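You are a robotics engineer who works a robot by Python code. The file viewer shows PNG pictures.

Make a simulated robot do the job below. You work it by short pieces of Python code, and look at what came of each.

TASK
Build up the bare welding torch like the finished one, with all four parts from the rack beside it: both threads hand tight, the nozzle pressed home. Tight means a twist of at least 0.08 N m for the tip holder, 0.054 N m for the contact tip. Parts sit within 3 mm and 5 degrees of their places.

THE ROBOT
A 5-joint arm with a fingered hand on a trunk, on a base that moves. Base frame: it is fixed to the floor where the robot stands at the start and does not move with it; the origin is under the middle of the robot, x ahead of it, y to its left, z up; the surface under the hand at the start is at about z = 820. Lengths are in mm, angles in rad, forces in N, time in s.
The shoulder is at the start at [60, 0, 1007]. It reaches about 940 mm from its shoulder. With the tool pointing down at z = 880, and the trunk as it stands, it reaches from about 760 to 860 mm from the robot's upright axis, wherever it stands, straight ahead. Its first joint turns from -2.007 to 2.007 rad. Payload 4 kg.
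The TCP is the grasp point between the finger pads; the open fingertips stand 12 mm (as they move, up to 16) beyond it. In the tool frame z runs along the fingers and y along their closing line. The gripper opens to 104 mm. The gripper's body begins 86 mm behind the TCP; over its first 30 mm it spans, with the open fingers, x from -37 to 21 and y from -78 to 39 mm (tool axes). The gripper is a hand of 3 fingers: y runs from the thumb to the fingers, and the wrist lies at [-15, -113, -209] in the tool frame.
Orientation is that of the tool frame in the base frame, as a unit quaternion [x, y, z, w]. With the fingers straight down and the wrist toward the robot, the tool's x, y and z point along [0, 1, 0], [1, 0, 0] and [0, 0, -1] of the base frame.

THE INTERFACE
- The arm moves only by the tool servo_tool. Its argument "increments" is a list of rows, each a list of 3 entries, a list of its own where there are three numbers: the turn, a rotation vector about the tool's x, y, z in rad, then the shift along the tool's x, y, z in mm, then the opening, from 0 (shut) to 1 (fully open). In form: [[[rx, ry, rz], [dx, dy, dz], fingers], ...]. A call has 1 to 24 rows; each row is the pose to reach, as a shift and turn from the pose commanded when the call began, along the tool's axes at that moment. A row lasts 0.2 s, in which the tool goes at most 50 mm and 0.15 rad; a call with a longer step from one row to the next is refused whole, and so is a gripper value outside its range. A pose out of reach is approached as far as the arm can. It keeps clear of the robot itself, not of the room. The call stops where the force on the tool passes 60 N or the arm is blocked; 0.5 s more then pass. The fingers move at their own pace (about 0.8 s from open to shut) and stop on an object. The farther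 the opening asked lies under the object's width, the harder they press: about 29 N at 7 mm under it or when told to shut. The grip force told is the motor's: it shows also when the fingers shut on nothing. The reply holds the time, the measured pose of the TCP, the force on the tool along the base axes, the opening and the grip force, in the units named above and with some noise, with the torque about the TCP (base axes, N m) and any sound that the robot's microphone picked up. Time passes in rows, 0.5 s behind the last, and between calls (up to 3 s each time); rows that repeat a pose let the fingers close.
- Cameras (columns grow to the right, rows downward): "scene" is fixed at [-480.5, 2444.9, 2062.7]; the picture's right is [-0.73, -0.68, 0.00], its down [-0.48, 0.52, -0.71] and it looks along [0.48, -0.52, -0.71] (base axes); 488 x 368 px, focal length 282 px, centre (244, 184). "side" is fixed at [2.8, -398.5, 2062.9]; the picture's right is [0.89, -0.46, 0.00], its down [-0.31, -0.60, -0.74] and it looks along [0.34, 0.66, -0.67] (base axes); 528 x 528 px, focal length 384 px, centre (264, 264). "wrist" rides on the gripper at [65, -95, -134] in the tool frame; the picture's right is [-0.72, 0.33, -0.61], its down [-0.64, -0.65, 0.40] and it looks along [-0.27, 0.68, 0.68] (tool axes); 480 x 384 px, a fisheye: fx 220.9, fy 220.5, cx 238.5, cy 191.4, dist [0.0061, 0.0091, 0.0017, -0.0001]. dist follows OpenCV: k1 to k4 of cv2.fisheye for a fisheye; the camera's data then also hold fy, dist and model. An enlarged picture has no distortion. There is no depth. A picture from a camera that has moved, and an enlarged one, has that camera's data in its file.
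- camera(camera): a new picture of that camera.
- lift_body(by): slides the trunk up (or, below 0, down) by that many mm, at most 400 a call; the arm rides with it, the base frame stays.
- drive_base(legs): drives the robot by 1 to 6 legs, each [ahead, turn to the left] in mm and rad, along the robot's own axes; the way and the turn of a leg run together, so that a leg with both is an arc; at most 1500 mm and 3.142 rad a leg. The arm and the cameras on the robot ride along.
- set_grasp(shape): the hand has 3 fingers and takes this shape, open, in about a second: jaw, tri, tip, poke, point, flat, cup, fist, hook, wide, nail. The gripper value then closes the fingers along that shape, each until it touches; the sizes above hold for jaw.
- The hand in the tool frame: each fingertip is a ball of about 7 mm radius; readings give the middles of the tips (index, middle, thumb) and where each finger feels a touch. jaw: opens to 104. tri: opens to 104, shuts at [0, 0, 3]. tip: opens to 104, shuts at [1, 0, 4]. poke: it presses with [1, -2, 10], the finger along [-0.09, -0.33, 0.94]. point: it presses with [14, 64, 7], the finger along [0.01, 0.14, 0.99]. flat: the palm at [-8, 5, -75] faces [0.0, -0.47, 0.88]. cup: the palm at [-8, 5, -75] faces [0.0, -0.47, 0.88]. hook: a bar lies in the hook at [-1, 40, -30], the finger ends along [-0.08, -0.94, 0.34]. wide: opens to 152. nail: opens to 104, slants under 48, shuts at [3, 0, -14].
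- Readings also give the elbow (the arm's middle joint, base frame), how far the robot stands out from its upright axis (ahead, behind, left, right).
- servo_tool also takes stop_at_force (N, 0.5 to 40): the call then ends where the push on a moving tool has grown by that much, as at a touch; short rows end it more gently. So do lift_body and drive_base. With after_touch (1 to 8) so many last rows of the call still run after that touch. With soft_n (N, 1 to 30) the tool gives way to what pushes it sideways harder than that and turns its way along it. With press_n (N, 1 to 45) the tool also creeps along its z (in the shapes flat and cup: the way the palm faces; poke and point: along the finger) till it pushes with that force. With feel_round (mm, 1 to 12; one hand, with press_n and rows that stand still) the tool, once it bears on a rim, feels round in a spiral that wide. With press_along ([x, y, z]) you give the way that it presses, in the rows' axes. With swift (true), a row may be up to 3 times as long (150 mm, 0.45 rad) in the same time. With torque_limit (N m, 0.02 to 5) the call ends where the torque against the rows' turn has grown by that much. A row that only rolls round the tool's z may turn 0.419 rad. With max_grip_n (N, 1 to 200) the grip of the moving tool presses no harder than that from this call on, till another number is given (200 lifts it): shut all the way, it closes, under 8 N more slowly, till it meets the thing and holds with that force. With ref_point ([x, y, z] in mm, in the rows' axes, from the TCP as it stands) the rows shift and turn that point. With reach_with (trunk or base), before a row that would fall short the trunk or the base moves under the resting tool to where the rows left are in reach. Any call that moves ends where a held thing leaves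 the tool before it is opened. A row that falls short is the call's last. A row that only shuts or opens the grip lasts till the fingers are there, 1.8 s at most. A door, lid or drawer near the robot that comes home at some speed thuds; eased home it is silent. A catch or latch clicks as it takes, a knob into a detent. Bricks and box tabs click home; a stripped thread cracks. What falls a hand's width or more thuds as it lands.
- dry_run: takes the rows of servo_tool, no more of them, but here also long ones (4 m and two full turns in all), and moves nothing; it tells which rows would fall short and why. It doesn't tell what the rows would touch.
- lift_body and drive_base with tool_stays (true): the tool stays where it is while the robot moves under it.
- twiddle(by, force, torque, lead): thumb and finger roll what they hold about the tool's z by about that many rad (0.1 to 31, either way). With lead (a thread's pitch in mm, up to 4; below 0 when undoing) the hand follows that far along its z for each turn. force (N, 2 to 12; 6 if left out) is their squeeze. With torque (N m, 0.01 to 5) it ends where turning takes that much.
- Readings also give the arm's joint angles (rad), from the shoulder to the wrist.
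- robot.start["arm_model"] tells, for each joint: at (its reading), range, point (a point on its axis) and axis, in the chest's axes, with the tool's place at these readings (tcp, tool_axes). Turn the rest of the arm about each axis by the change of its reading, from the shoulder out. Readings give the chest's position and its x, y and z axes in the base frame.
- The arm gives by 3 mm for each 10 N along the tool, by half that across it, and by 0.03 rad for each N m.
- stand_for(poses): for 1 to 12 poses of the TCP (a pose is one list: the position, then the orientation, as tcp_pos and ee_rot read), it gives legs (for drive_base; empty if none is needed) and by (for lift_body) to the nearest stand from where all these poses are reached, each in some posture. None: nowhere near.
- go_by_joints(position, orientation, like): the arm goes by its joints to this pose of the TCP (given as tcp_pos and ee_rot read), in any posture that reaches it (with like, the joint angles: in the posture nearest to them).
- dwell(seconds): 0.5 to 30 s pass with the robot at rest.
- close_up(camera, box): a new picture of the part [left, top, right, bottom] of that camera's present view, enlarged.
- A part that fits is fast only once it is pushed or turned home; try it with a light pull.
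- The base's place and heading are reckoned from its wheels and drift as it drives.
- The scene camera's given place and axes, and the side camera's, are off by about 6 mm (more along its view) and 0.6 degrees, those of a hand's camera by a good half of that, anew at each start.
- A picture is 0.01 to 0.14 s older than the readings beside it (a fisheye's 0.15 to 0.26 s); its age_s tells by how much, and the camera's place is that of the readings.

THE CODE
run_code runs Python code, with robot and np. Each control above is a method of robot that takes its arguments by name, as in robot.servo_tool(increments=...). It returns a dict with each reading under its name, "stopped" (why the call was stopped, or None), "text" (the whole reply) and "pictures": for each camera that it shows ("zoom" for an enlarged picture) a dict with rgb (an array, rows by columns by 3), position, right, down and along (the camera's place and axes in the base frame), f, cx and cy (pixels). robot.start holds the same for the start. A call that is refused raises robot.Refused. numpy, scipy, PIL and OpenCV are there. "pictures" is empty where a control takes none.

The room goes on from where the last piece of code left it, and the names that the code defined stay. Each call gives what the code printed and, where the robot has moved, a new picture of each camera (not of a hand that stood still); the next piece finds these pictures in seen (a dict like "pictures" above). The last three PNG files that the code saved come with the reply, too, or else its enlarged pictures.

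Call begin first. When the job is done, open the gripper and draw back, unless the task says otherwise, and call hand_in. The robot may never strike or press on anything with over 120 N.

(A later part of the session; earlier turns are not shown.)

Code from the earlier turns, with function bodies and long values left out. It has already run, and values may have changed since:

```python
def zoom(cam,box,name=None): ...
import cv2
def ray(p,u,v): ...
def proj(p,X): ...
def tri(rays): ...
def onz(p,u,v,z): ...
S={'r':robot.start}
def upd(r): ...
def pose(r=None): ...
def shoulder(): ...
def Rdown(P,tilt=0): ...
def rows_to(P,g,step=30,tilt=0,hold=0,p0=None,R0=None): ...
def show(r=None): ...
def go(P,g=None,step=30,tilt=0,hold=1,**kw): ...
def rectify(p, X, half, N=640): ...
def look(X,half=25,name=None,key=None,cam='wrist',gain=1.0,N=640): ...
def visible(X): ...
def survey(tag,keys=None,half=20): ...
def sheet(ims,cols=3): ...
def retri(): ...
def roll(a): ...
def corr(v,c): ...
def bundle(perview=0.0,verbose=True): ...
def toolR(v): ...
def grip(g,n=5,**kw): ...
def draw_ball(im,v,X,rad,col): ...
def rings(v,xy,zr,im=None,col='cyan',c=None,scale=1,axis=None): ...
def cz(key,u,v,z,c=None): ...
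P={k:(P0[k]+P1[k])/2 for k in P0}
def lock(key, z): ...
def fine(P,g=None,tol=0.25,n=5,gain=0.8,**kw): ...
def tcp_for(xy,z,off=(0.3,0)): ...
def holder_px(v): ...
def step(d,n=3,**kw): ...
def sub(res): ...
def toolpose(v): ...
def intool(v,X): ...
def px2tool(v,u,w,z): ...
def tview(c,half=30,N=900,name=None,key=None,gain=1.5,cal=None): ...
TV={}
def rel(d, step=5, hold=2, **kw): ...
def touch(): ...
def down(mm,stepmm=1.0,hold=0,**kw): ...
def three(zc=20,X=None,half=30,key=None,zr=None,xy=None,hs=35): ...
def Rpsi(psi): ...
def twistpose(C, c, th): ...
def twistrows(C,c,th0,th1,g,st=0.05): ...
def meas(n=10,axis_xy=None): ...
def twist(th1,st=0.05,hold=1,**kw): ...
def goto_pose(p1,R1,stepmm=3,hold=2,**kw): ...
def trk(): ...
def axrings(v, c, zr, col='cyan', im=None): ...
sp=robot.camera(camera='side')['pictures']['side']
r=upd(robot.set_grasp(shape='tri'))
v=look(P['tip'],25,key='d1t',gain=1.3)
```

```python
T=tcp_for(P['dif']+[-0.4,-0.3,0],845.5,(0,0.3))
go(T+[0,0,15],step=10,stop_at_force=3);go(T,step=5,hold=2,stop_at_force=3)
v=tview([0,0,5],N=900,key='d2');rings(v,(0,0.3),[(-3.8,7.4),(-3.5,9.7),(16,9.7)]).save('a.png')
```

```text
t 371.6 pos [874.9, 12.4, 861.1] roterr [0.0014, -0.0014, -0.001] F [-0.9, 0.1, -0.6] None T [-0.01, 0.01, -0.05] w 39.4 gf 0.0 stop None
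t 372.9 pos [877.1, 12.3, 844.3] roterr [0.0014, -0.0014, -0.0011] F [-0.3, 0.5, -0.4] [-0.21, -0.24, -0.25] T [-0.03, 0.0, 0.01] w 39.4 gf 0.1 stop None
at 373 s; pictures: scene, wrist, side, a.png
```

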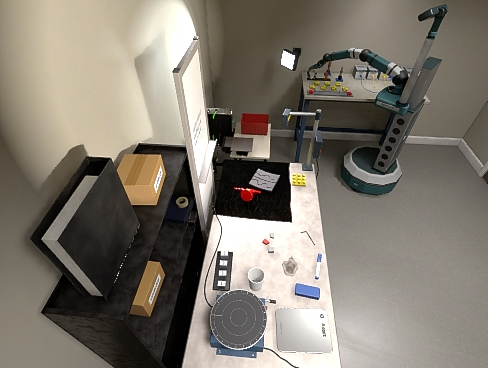

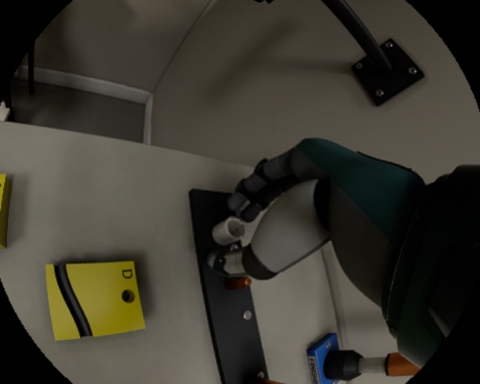

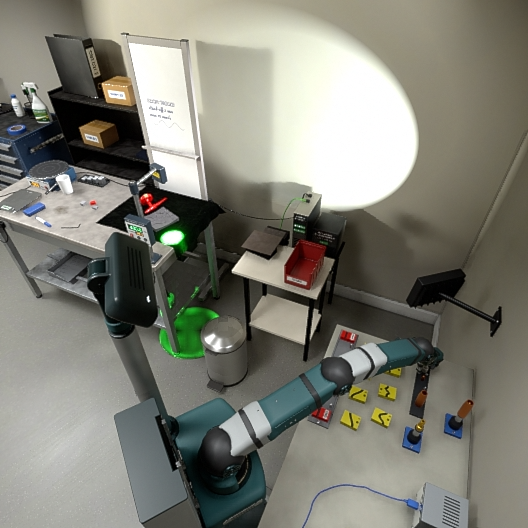

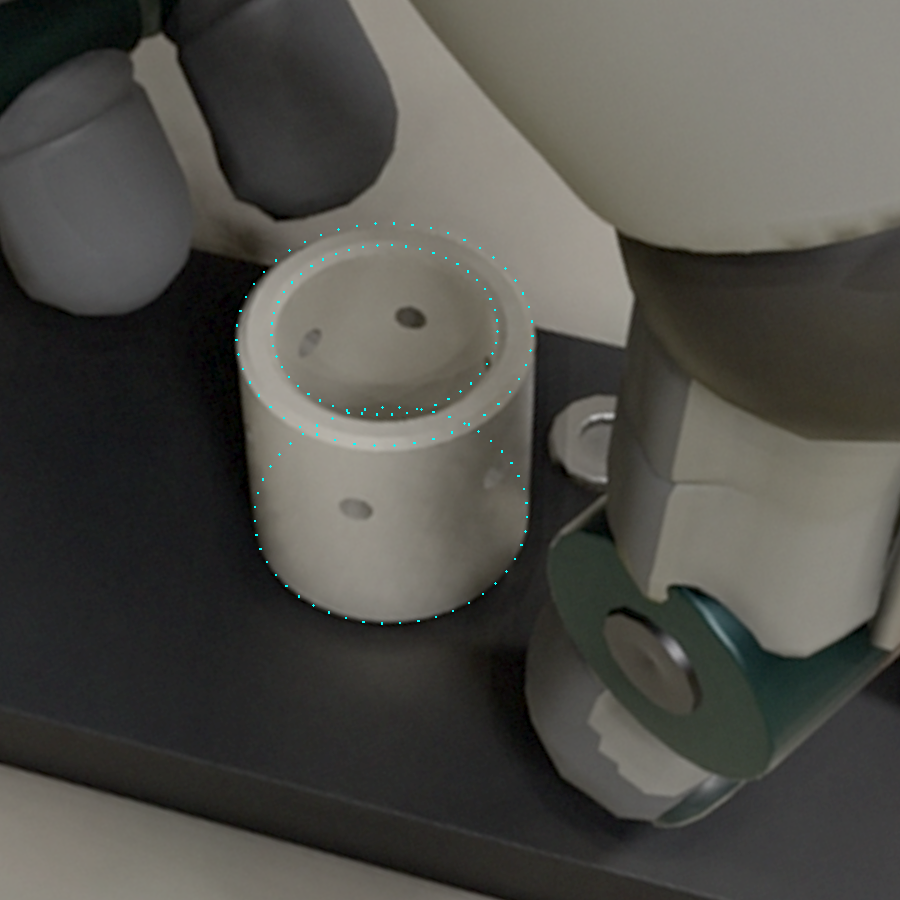

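```python
grip(0,n=9,max_grip_n=5);touch()
v=tview([0,0,5],N=900,key='d3');rings(v,(0,0.3),[(-3.8,7.4),(-3.5,9.7),(16,9.7)]).save('a.png')
r=upd(robot.servo_tool(increments=[[[0,0,0],[0,0,-z],0] for z in (2,4,7,11,16,22,30,40,40)]));show();touch()
v=tview([0,0,5],N=900,key='d4');rings(v,(0,0.3),[(-3.8,7.4),(-3.5,9.7),(16,9.7)]).save('b.png')
look(P['dif']+[0,0,30],45,'c.png',cam='scene',gain=1.3)
```

```text
t 376.1 pos [877.1, 12.3, 844.5] roterr [0.0014, -0.0014, -0.0011] F [0.5, -0.1, -0.1] [0.08, 0.11, 0.0] T [0.03, 0.01, 0.0] w 13.9 gf 4.9 stop None
[[9.3, 14.3, 4.2], [-8.7, 13.7, 4.3], [0.3, -12.7, 3.6]] [('touch', [[6.6, 9.3, 3.8], [-6.1, 8.9, 4.3], [0.8, -6.9, 2.6]])]
[[6.6, 9.3, 3.8], [-6.1, 8.9, 4.3], [0.8, -6.9, 2.6]] [[9.3, 14.3, 4.2], [-8.7, 13.7, 4.3], [0.3, -12.7, 3.6]] 13.9 4.9 []
t 378.1 pos [875.2, 12.1, 885.4] roterr [0.0, 0.0, -0.0013] F [0.0, -0.8, 0.0] None T [-0.01, -0.01, 0.01] w 15.8 gf 5.6 stop None
[[5.4, 10.3, 2.2], [-6.3, 8.4, 3.1], [-0.3, -8.0, 2.5]] [[8.8, 13.8, 3.2], [-9.3, 14.7, 2.7], [0.5, -13.9, 2.9]] 15.8 5.6 []
at 378 s; pictures: scene, wrist, side, a.png, b.png, c.png
```

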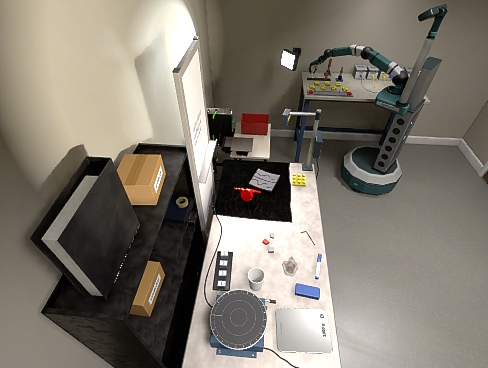

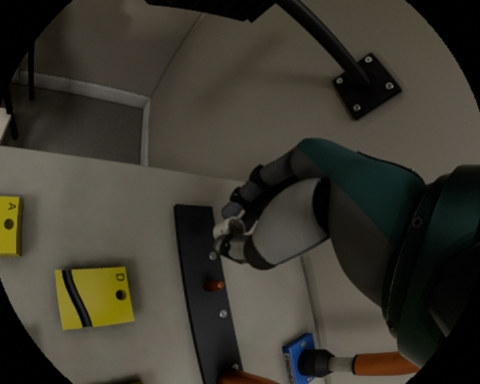

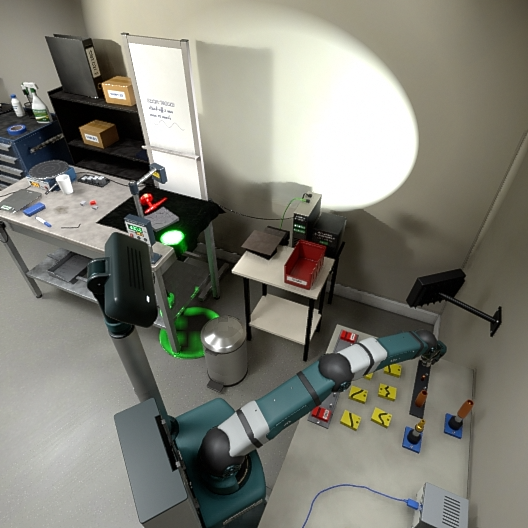

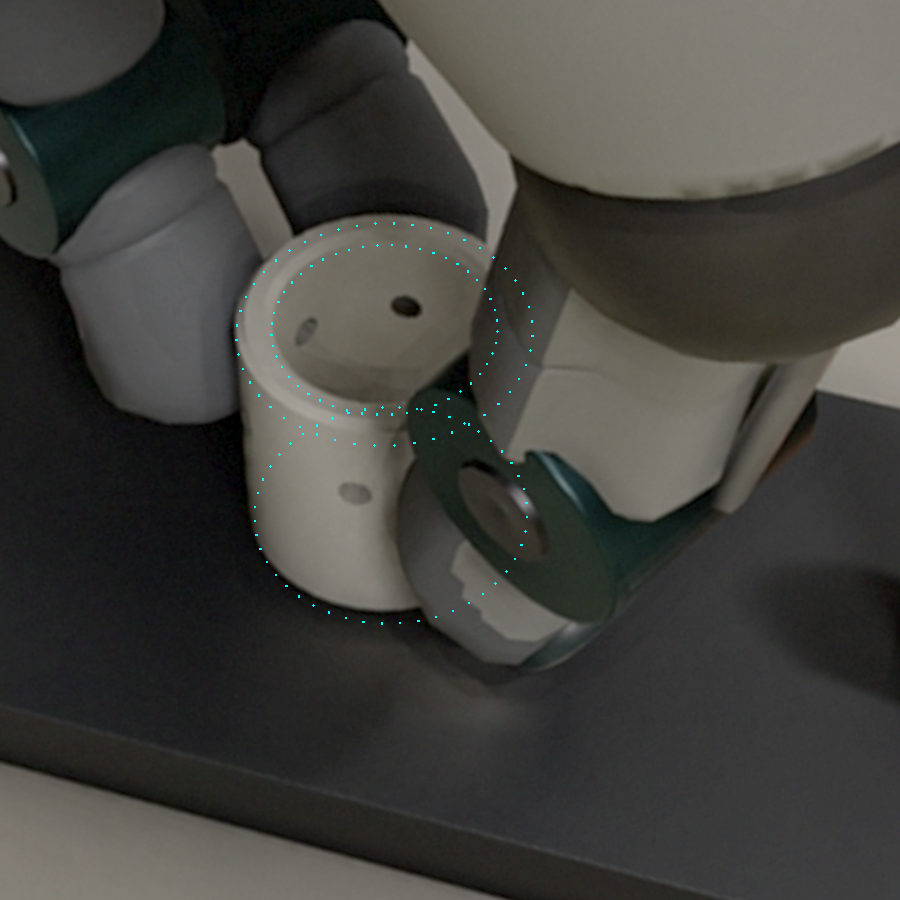

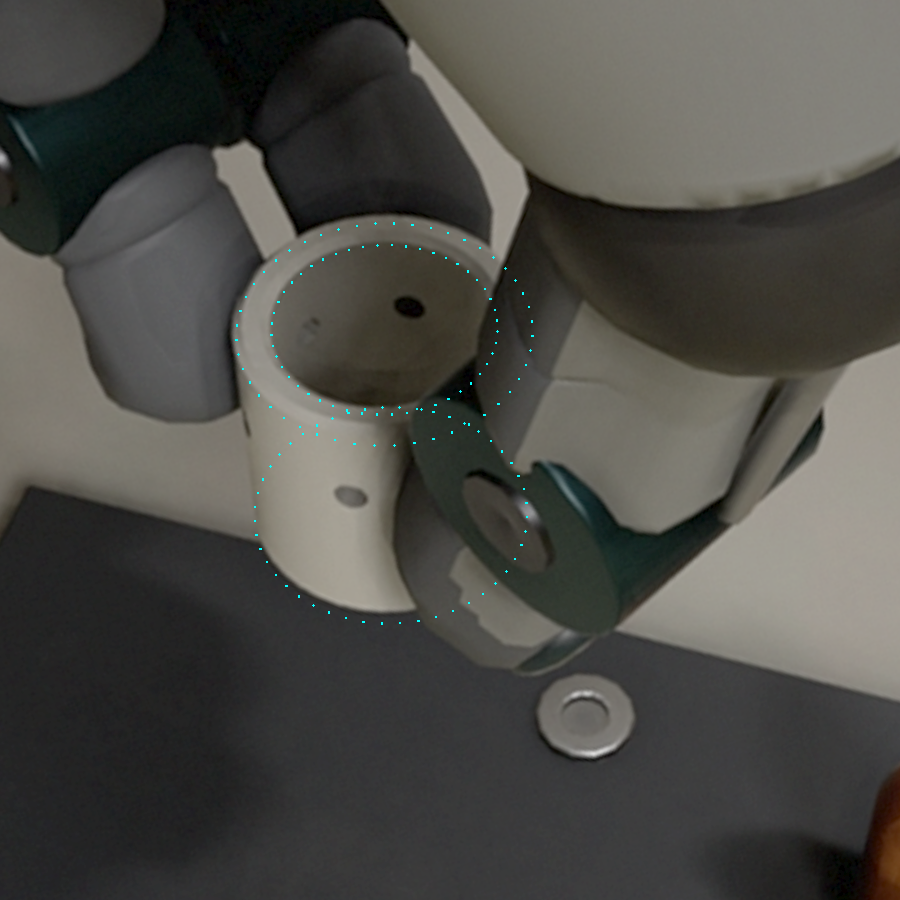

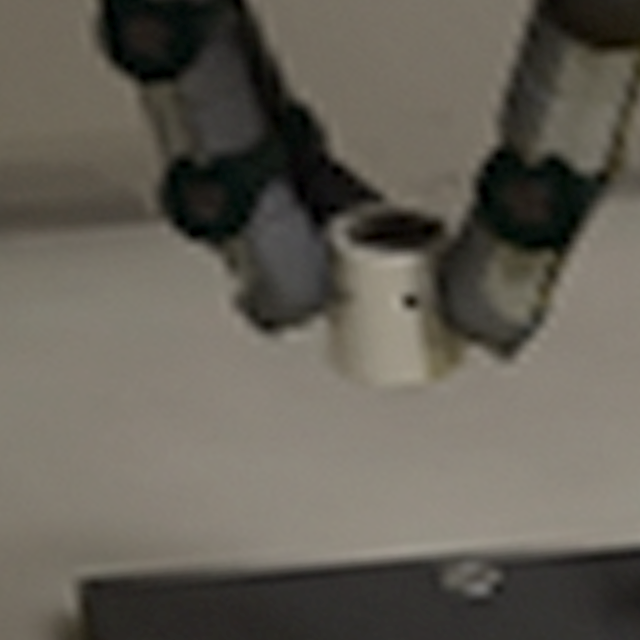

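```python
offd=(-0.4,1.4)
go((870,10,945),step=20);go((760,-55,1000),step=20)
go(tcp_for(P['stud'],1000,offd),step=20)
go(tcp_for(P['stud']+[0.4,0,0],975,offd),step=6,hold=3);touch()
XH=np.array([P['stud'][0],P['stud'][1],953.])
three(key='d5',zc=15,X=XH,zr=[(-3.8,7.4),(-3.5,9.7),(15.7,9.7),(22,7),(50,7),(50.5,10)],xy=offd,half=35)
```

```text
t 379.2 pos [869.3, 9.0, 943.8] roterr [-0.0, -0.0028, -0.0026] F [0.3, 0.5, -0.3] None T [0.01, 0.02, 0.01] w 15.8 gf 4.9 stop None
t 381.3 pos [760.9, -52.9, 998.4] roterr [-0.004, 0.0045, 0.0053] F [-0.4, 0.0, 0.4] None T [0.01, 0.01, -0.06] w 15.8 gf 5.3 stop None
t 383.5 pos [659.6, -155.7, 1002.5] roterr [0.0008, -0.0044, -0.006] F [-0.7, 0.1, 0.4] None T [0.0, 0.01, 0.02] w 15.8 gf 5.6 stop None
t 385.1 pos [658.4, -154.2, 974.1] roterr [0.0028, -0.0004, -0.0] F [1.4, 1.5, 0.4] [0.23, -0.13, -0.03] T [-0.01, -0.01, -0.02] w 15.8 gf 5.3 stop None
[[6.5, 9.0, 2.9], [-5.7, 8.9, 2.7], [0.8, -8.1, 3.2]] [[8.8, 13.8, 3.2], [-9.4, 13.6, 3.2], [0.5, -13.9, 2.9]] 15.8 5.3 []
at 385 s; pictures: scene, wrist, side, a.png, b.png
```

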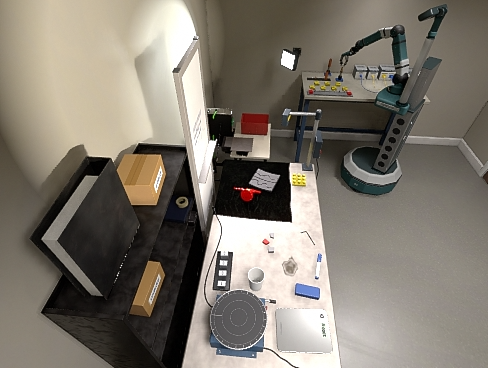

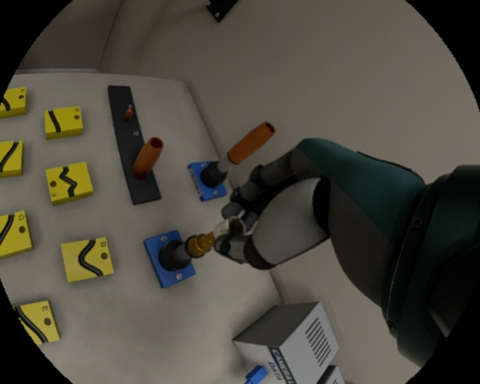

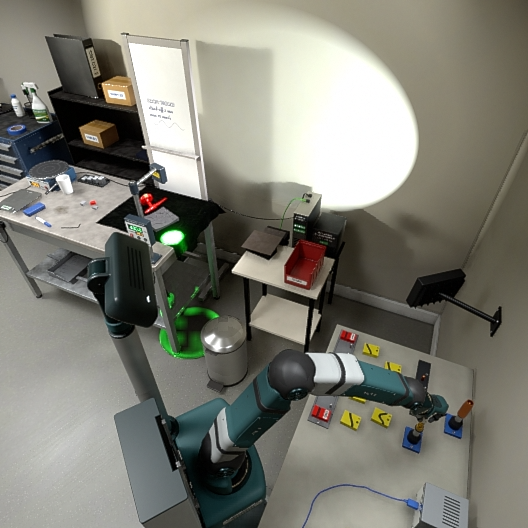

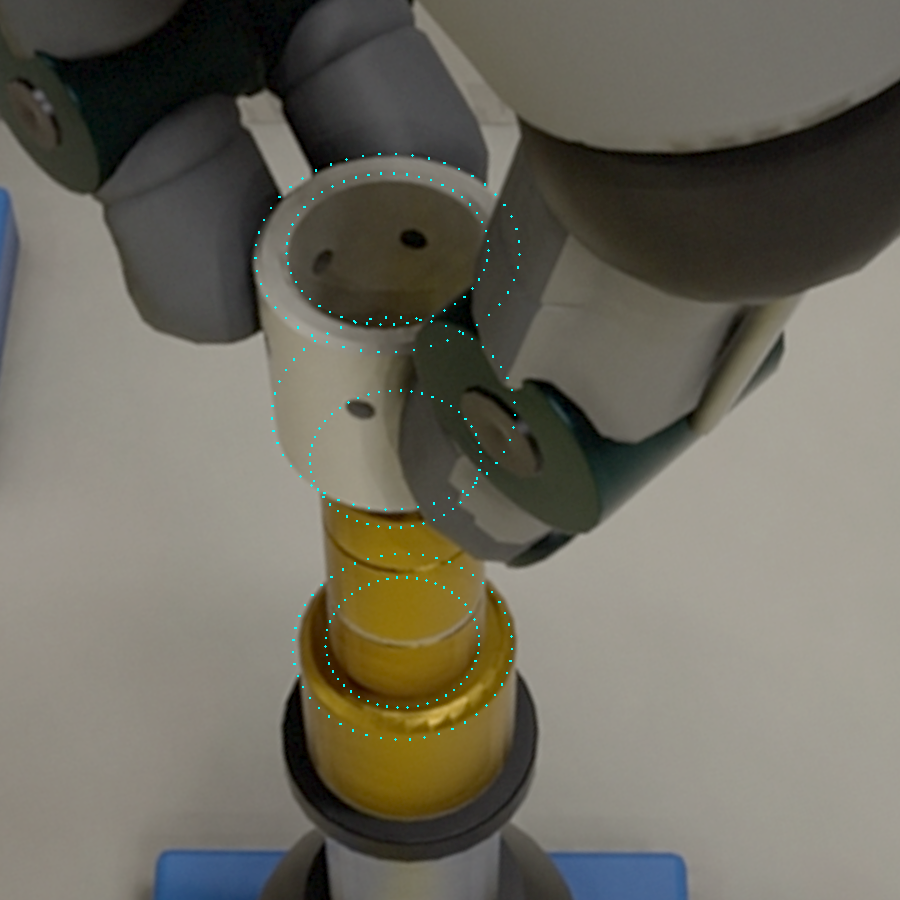

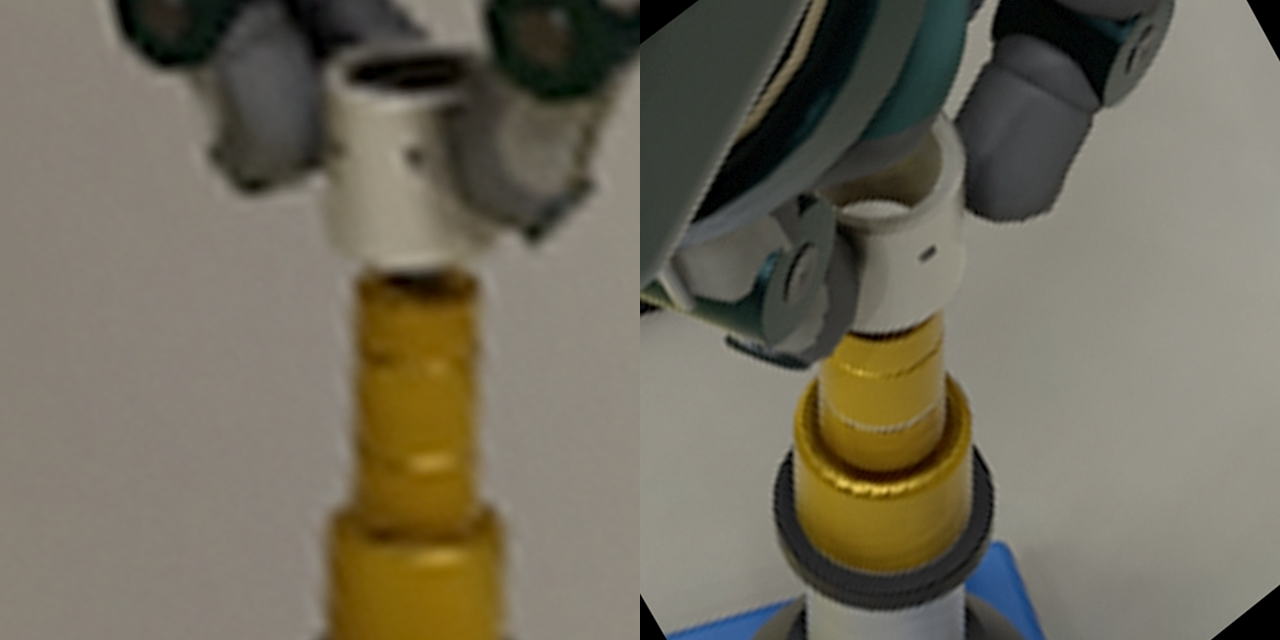

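```python
upd(step((-0.7,0,2)));show()
down(12,1,stop_at_force=2.5)
three(key='d6',zc=15,X=XH,half=35)
```

```text
t 385.8 pos [657.6, -155.1, 972.5] roterr [0.0, 0.0, -0.0003] F [-0.2, -0.6, -0.2] [0.01, -0.37, -0.08] T [0.0, -0.02, -0.01] w 15.8 gf 4.8 stop None
t 388.7 pos [659.2, -156.6, 960.5] roterr [0.0, 0.0, -0.0019] F [0.1, 0.2, 0.4] None T [0.0, 0.03, 0.0] w 15.9 gf 5.3 stop None
[[6.0, 8.8, 3.6], [-6.0, 8.9, 3.2], [1.1, -8.1, 3.4]] [[7.9, 14.4, 1.4], [-9.4, 13.6, 3.2], [0.5, -13.9, 2.9]] 15.9 5.3 []
at 389 s; pictures: scene, wrist, side, a.png, b.png
```

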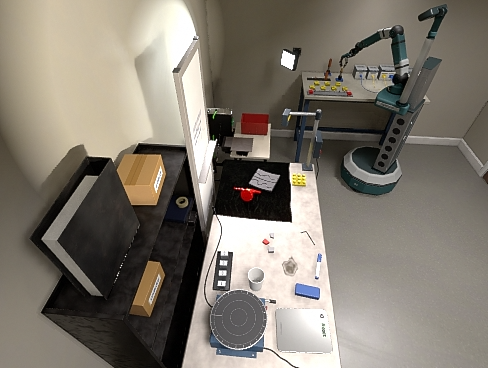

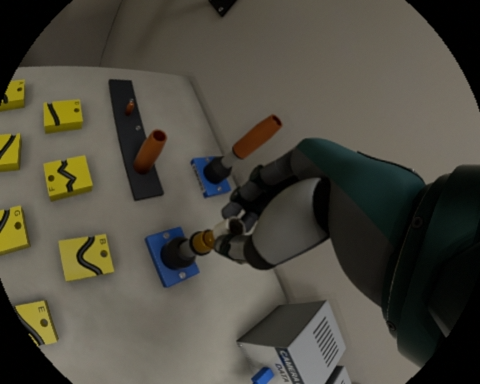

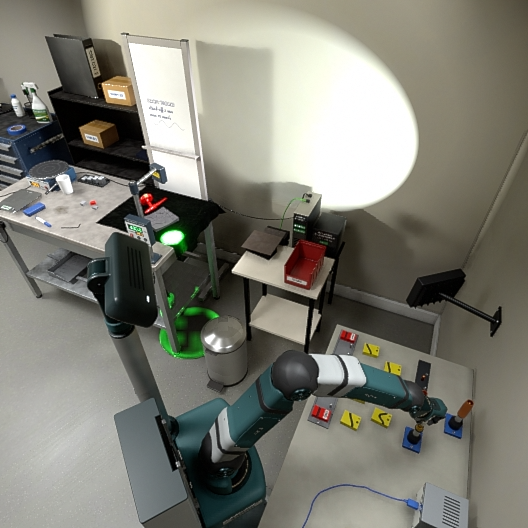

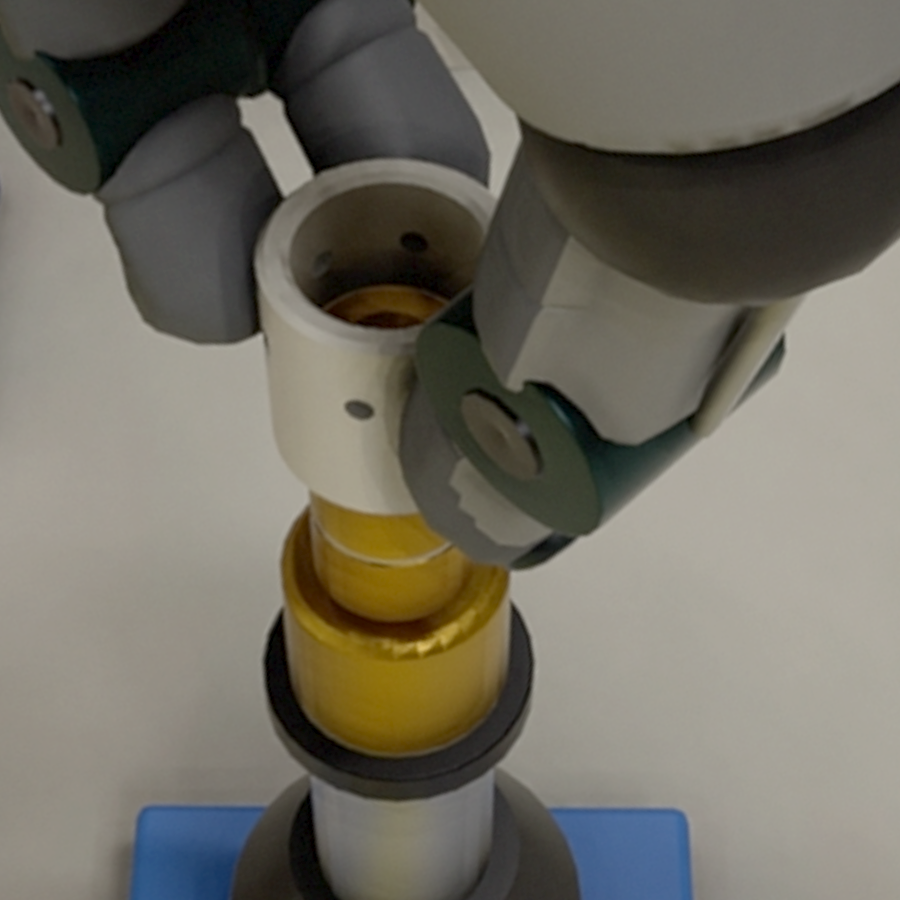

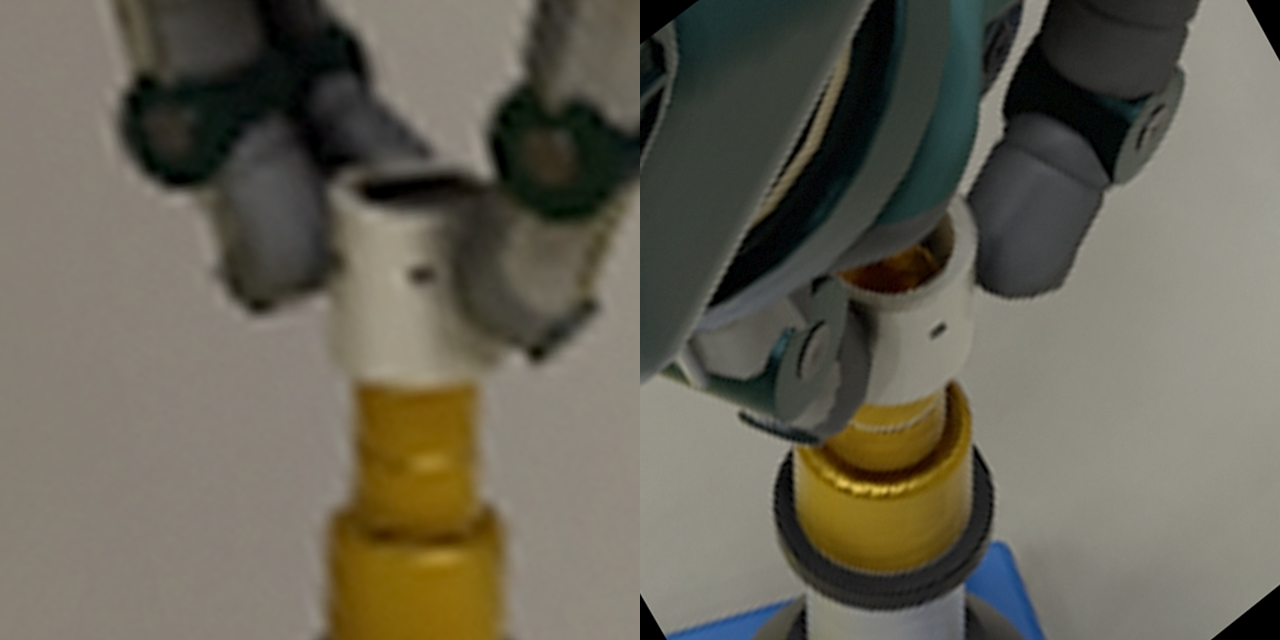

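```python
down(14,1.4,stop_at_force=3)
if not S['r']['stopped']: down(9,0.7,stop_at_force=2.5)
meas(2)
three(key='d7',zc=10,X=XH-[0,0,12],half=32)
```

```text
t 391.1 pos [659.3, -154.1, 946.3] roterr [0.0028, -0.0004, 0.0021] F [-0.6, 1.2, 0.8] None T [-0.03, 0.02, 0.0] w 15.1 gf 4.8 stop None
[[5.9, 9.1, 2.3], [-5.6, 7.8, 3.2], [0.1, -7.8, 3.3]] [[7.9, 14.4, 1.4], [-9.1, 13.6, 4.4], [0.7, -14.0, 3.6]] 15.1 4.8 []
t 393.7 pos [659.3, -155.6, 941.1] roterr [0.0, 0.0, -0.0002] F [0.4, 0.5, 1.1] None T [-0.03, -0.01, 0.02] w 14.5 gf 5.0 stop stopped in row 10: the force on the tool changed by as much as was asked; the commanded pose now lies on the row's line, as far along as the tool got
[[5.7, 9.4, 2.7], [-6.9, 8.4, 3.7], [-0.3, -8.2, 3.1]] [[7.9, 14.4, 1.4], [-9.3, 12.9, 4.1], [0.7, -14.0, 3.6]] 14.5 5.0 []
T axis -0.016 (sd 0.018) Txy [-0.011, -0.012] F [0.71 0.45 1.29] roll 0.0 gf 4.8 tips [7.9, 14.4, 1.4] [0.7, -14.0, 3.6] touch [[6.1, 8.3, 3.6], [-7.1, 8.4, 3.5], [0.3, -8.1, 3.0]]
at 395 s; pictures: scene, wrist, side, a.png, b.png
```

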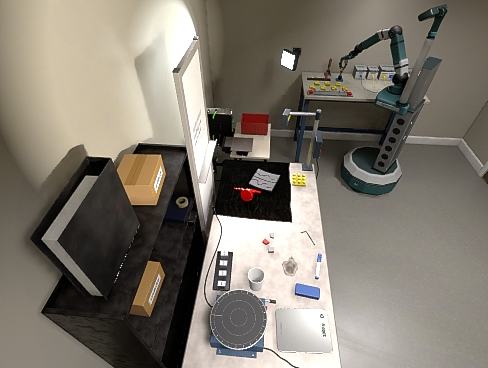

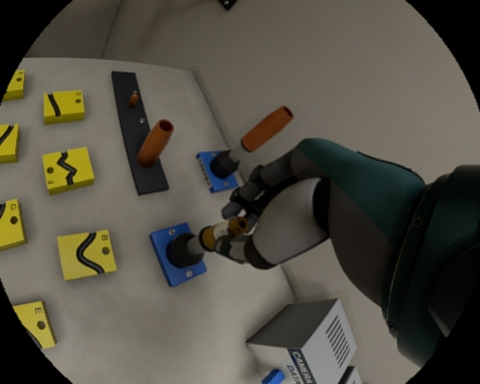

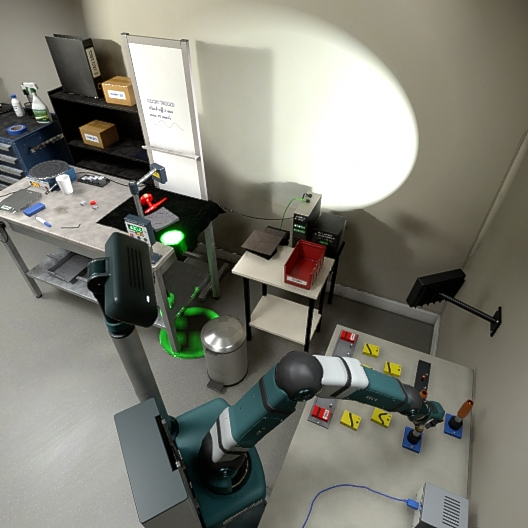

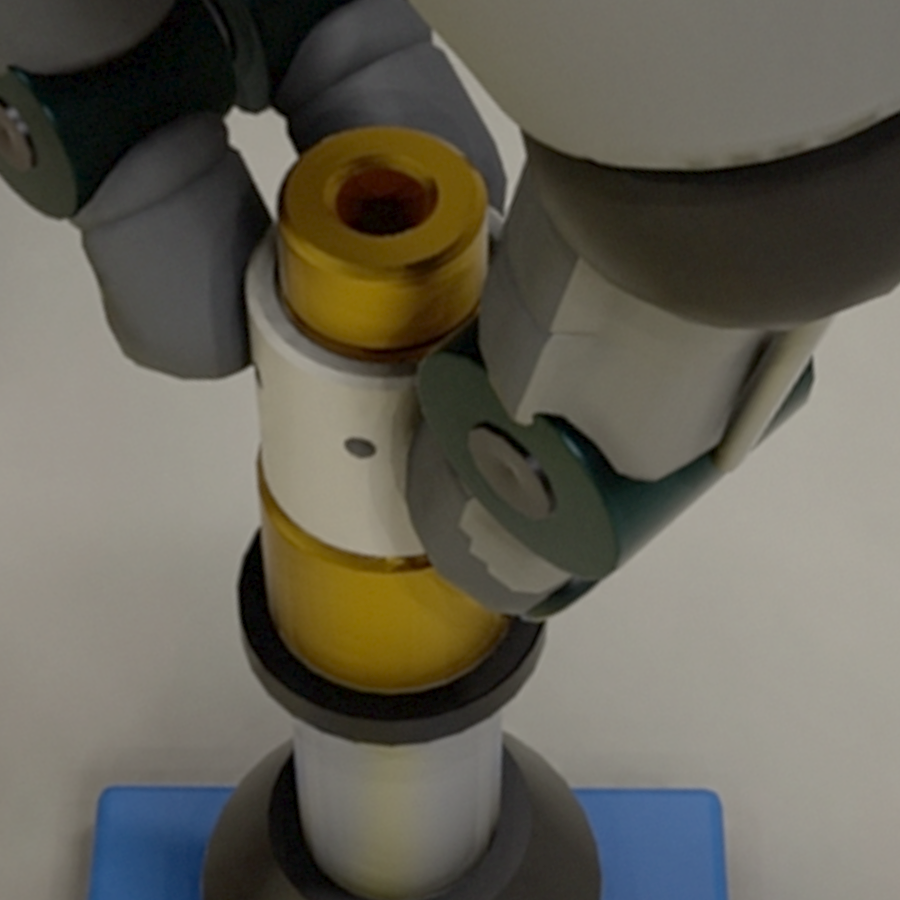

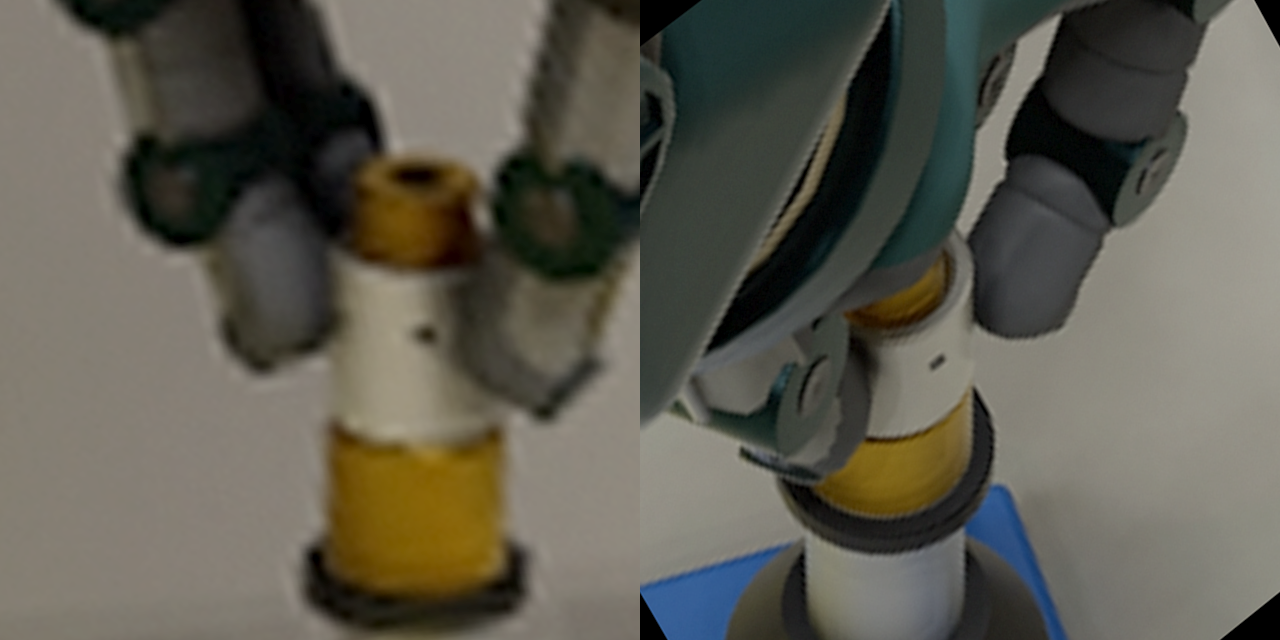

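```python
grip(0.36,n=6);down(-50,6)
look(XH-[0,0,12],35,'c.png',gain=1.3)
r=upd(robot.set_grasp(shape='tip'));grip(0.24,n=5)
go((760,-55,1000),step=25);go((835,-15,940),step=25)
T=tcp_for(P['tip'],846,(0,-1.5))
go(T+[0,0,30],step=15,hold=2);go(T+[0,0,12],step=6,stop_at_force=3);go(T,step=4,hold=2,stop_at_force=3)
v=tview([0,0,3],N=900,half=25,key='t2');rings(v,(0,-1.5),[(-8.7,2.5),(-2,5),(16.5,5)]).save('a.png')
```

```text
t 396.9 pos [659.2, -155.6, 940.7] roterr [0.0028, -0.0004, -0.0003] F [-0.7, 0.5, -1.3] [-0.01, 0.1, 0.43] T [0.02, 0.02, -0.01] w 37.9 gf 0.1 stop None
[[8.6, 26.1, 4.4], [-9.4, 25.7, 3.8], [-0.2, -27.3, 2.6]] []
t 399.0 pos [659.6, -155.1, 991.5] roterr [0.0, 0.0, 0.0007] F [0.0, -0.5, -0.9] None T [0.0, 0.0, -0.02] w 37.9 gf 0.1 stop None
None [[8.6, 26.1, 4.4], [-9.4, 25.7, 3.8], [-0.2, -27.3, 2.6]] 37.9 0.1 []
t 402.6 pos [659.7, -155.1, 991.1] roterr [0.0028, -0.0004, 0.0008] F [-0.1, -0.3, -0.2] [0.09, 0.1, 0.06] T [0.01, -0.01, 0.02] w 26.2 gf 0.0 stop None
[[-0.5, 18.9, 4.1], [-9.1, -3.8, -47.7], [-0.4, -19.4, 3.2]] []
t 404.3 pos [760.7, -56.9, 1001.5] roterr [-0.007, 0.0018, -0.0006] F [0.4, -0.7, 0.2] None T [-0.04, -0.03, -0.01] w 26.1 gf 0.0 stop None
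t 405.7 pos [834.1, -13.3, 938.5] roterr [0.0071, 0.0013, 0.0007] F [0.4, -0.6, -0.3] None T [-0.03, -0.01, 0.01] w 26.1 gf 0.0 stop None
t 407.2 pos [841.7, -13.6, 875.4] roterr [-0.0028, 0.0029, 0.0006] F [-0.5, -0.6, 0.2] [0.09, -0.1, -0.33] T [-0.01, -0.01, -0.03] w 26.1 gf 0.0 stop None
t 408.3 pos [844.2, -12.7, 859.8] roterr [-0.0028, 0.0029, 0.0019] F [-0.4, 0.4, -0.3] None T [0.03, 0.01, 0.02] w 26.1 gf 0.1 stop None
t 409.8 pos [842.0, -13.6, 846.4] roterr [-0.0015, -0.0042, -0.0051] F [-0.2, -1.2, -0.7] [-0.12, -0.04, 0.52] T [0.0, 0.01, 0.01] w 26.1 gf 0.1 stop None
at 410 s; pictures: scene, wrist, side, c.png, a.png
```

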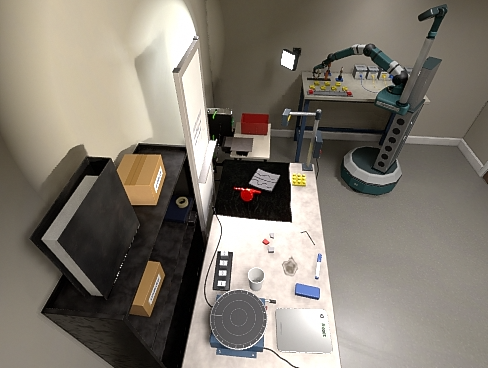

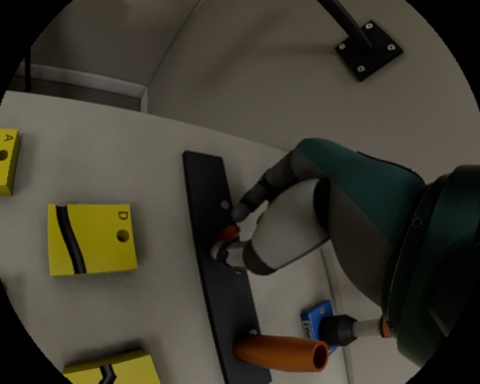

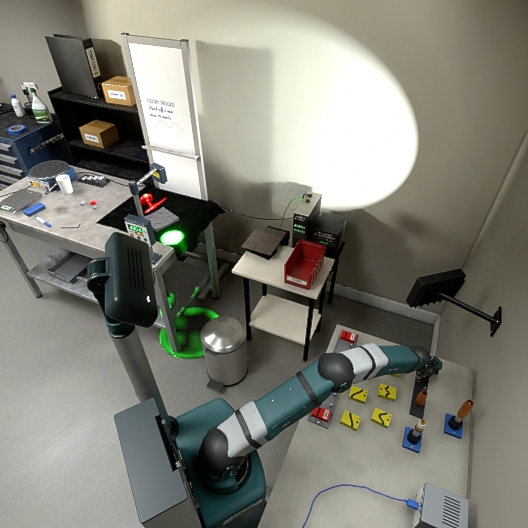

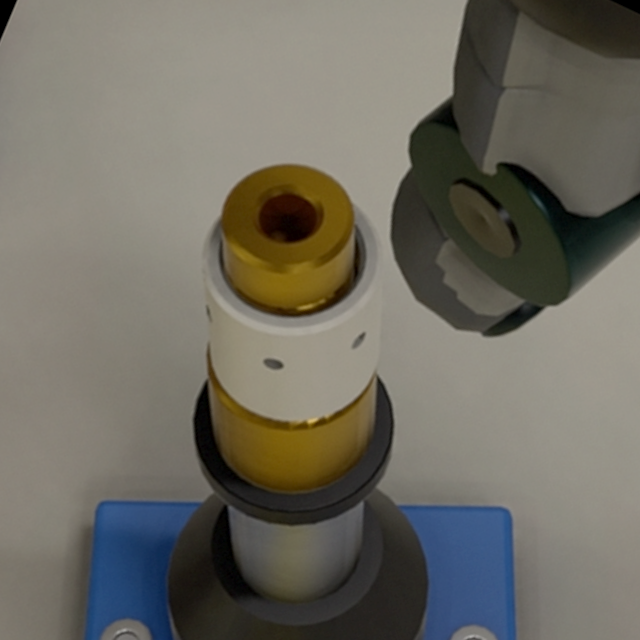

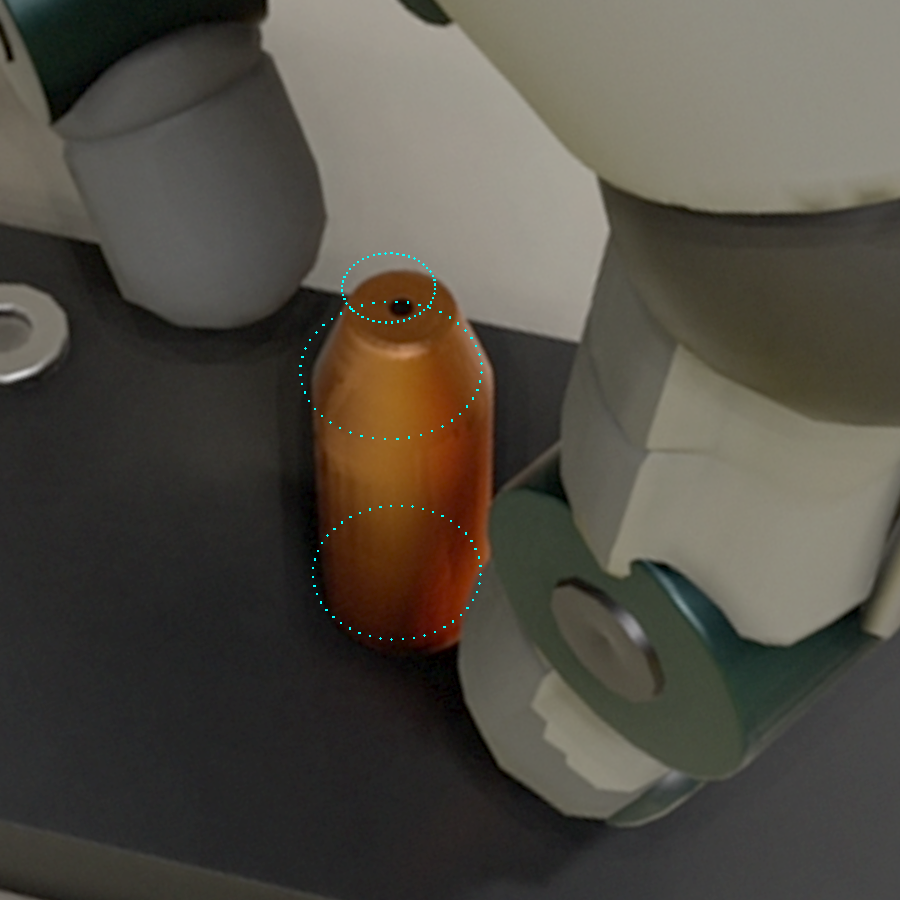

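```python
TT=TV['t2']['rgb'][270:350,355:450].copy();TTc=np.array([401-355,307-270])
def tippos(zworld=854.7,zc=3):
    v=tview([0,0,zc],N=900,half=25)
    uv=sub(cv2.matchTemplate(v['rgb'],TT,cv2.TM_CCOEFF_NORMED))+TTc
    X=onz(v,*uv,S['r']['tcp_pos'][2]-zworld);print('uv',uv,'tool',X);return X,v
for i in range(4):
    X,v=tippos();e=X[:2]-[0,-1.4]
    if abs(e[0])<0.45 and abs(e[1])<0.7: break
    upd(step((e[0]*0.8,e[1]*0.8,0)));show()
rings(v,(0,-1.4),[(X[2],2.5),(X[2]+6.7,5),(X[2]+25.2,5)]).save('a.png')
```

```text
uv [401.03 307.01] tool [ 0.05 -2.74 -8.3 ]
t 410.4 pos [842.2, -13.1, 845.4] roterr [-0.0015, -0.0042, -0.0044] F [0.1, 0.4, 0.0] [0.02, -0.33, -0.01] T [0.01, -0.01, 0.01] w 26.1 gf 0.0 stop None
uv [389.06 288.14] tool [ 0.3  -2.01 -9.3 ]
at 410 s; pictures: scene, wrist, side, a.png
```

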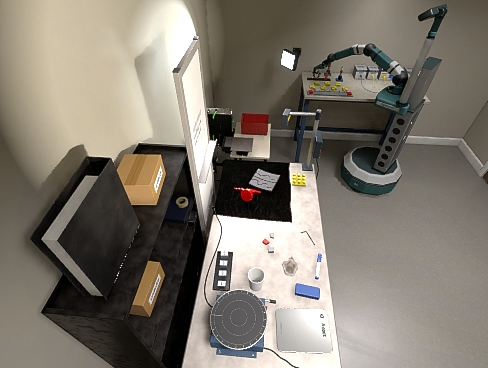

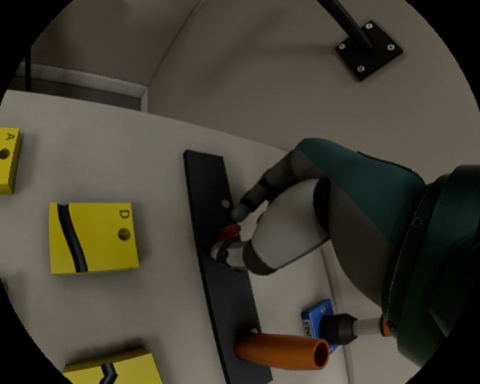

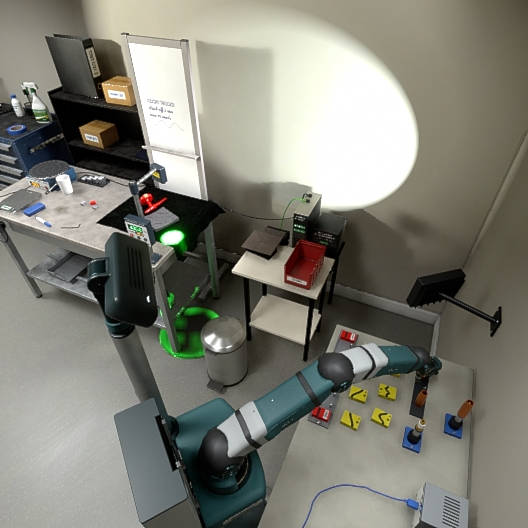

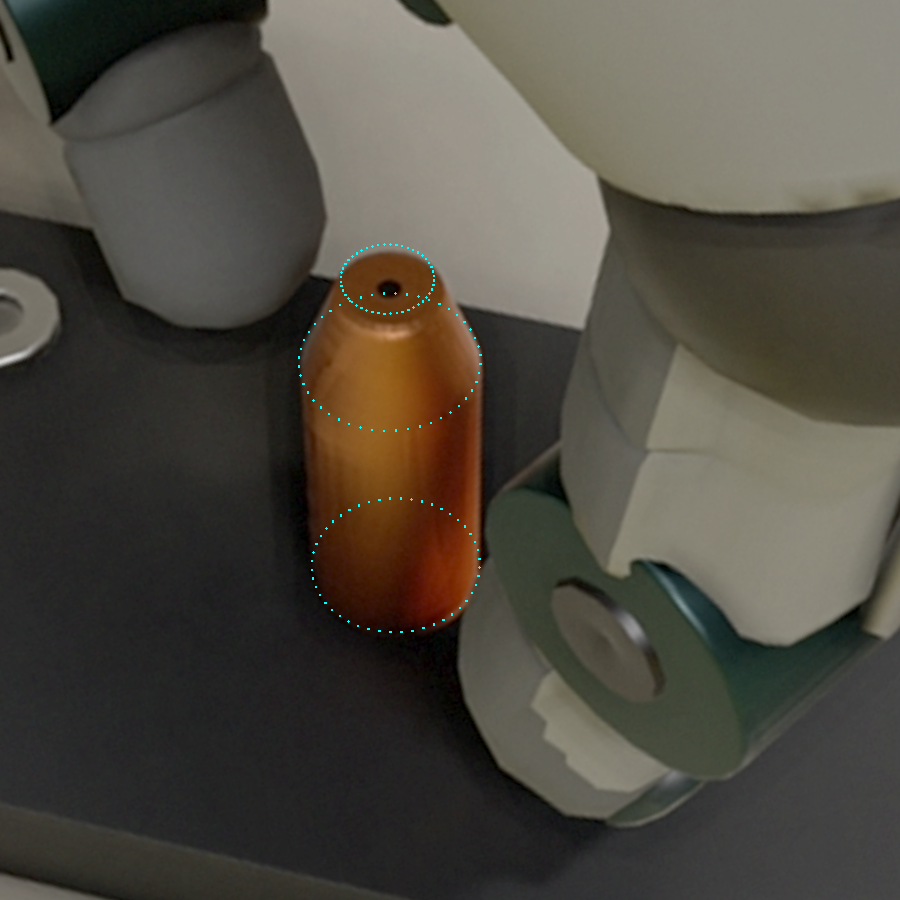

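```python
grip(0,n=8,max_grip_n=6);touch()
v=tview([0,0,3],N=900,half=25,key='t3');rings(v,(0,-1.4),[(-8.7,2.5),(-2,5),(16,5)]).save('a.png')
```

```text
t 413.2 pos [842.1, -13.1, 845.6] roterr [-0.0015, -0.0042, -0.0044] F [-0.3, 0.3, 0.6] [0.02, -0.03, 0.15] T [-0.01, -0.02, 0.0] w 4.9 gf 5.9 stop None
[[1.4, 9.6, 4.8], [-8.8, -2.5, -58.2], [-0.8, -10.2, 2.9]] [('touch', [[0.1, 5.1, 4.5], None, [-0.2, -5.4, 2.8]])]
[[0.1, 5.1, 4.5], None, [-0.2, -5.4, 2.8]] [[1.4, 9.6, 4.8], [-8.8, -2.5, -58.2], [-0.8, -10.2, 2.9]] 4.9 5.9 []
at 413 s; pictures: scene, wrist, side, a.png
```

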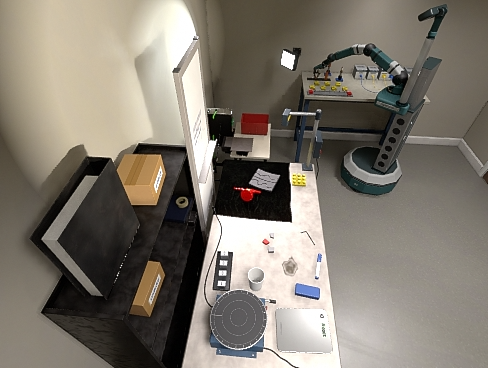

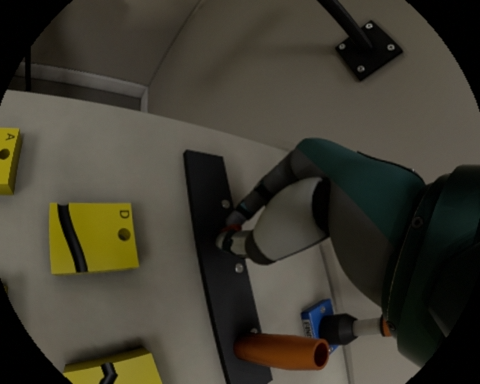

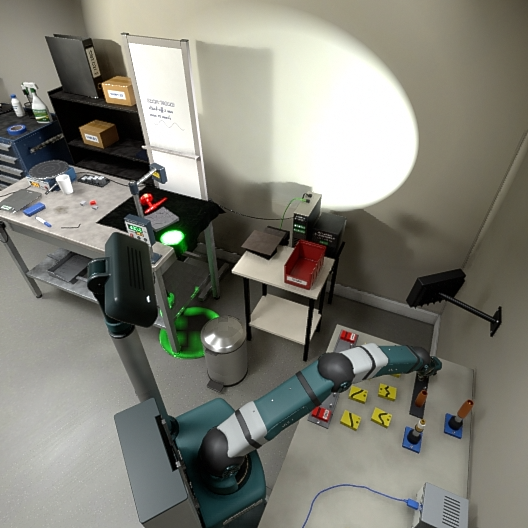

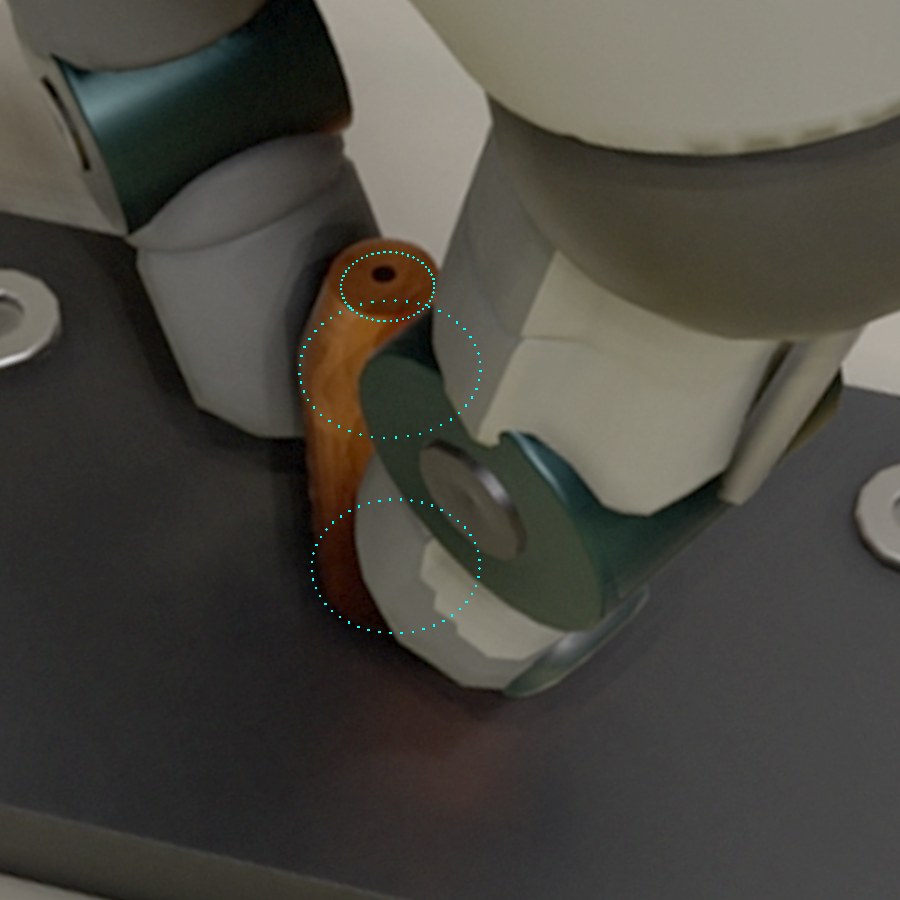

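```python
upd(step((0,-0.8,0)));show();touch()
v=tview([0,0,3],N=900,half=25,key='t4',gain=1.8);rings(v,(0,-0.4),[(-8.7,2.5),(-2,5),(16,5)]).save('a.png')
look(P['tip']+[0,0,-10],30,'b.png',cam='scene',gain=1.5)
```

```text
t 413.9 pos [842.1, -13.1, 845.6] roterr [-0.0015, -0.0042, -0.0044] F [-0.9, -0.4, 0.6] [-0.06, -0.11, 0.14] T [-0.02, -0.05, 0.02] w 4.9 gf 5.9 stop None
[[0.1, 4.8, 4.7], None, [0.0, -4.6, 2.4]] [[1.4, 9.6, 4.8], [-8.8, -2.5, -58.2], [-0.8, -10.2, 2.9]] 4.9 5.9 []
at 414 s; pictures: scene, wrist, side, a.png, b.png
```

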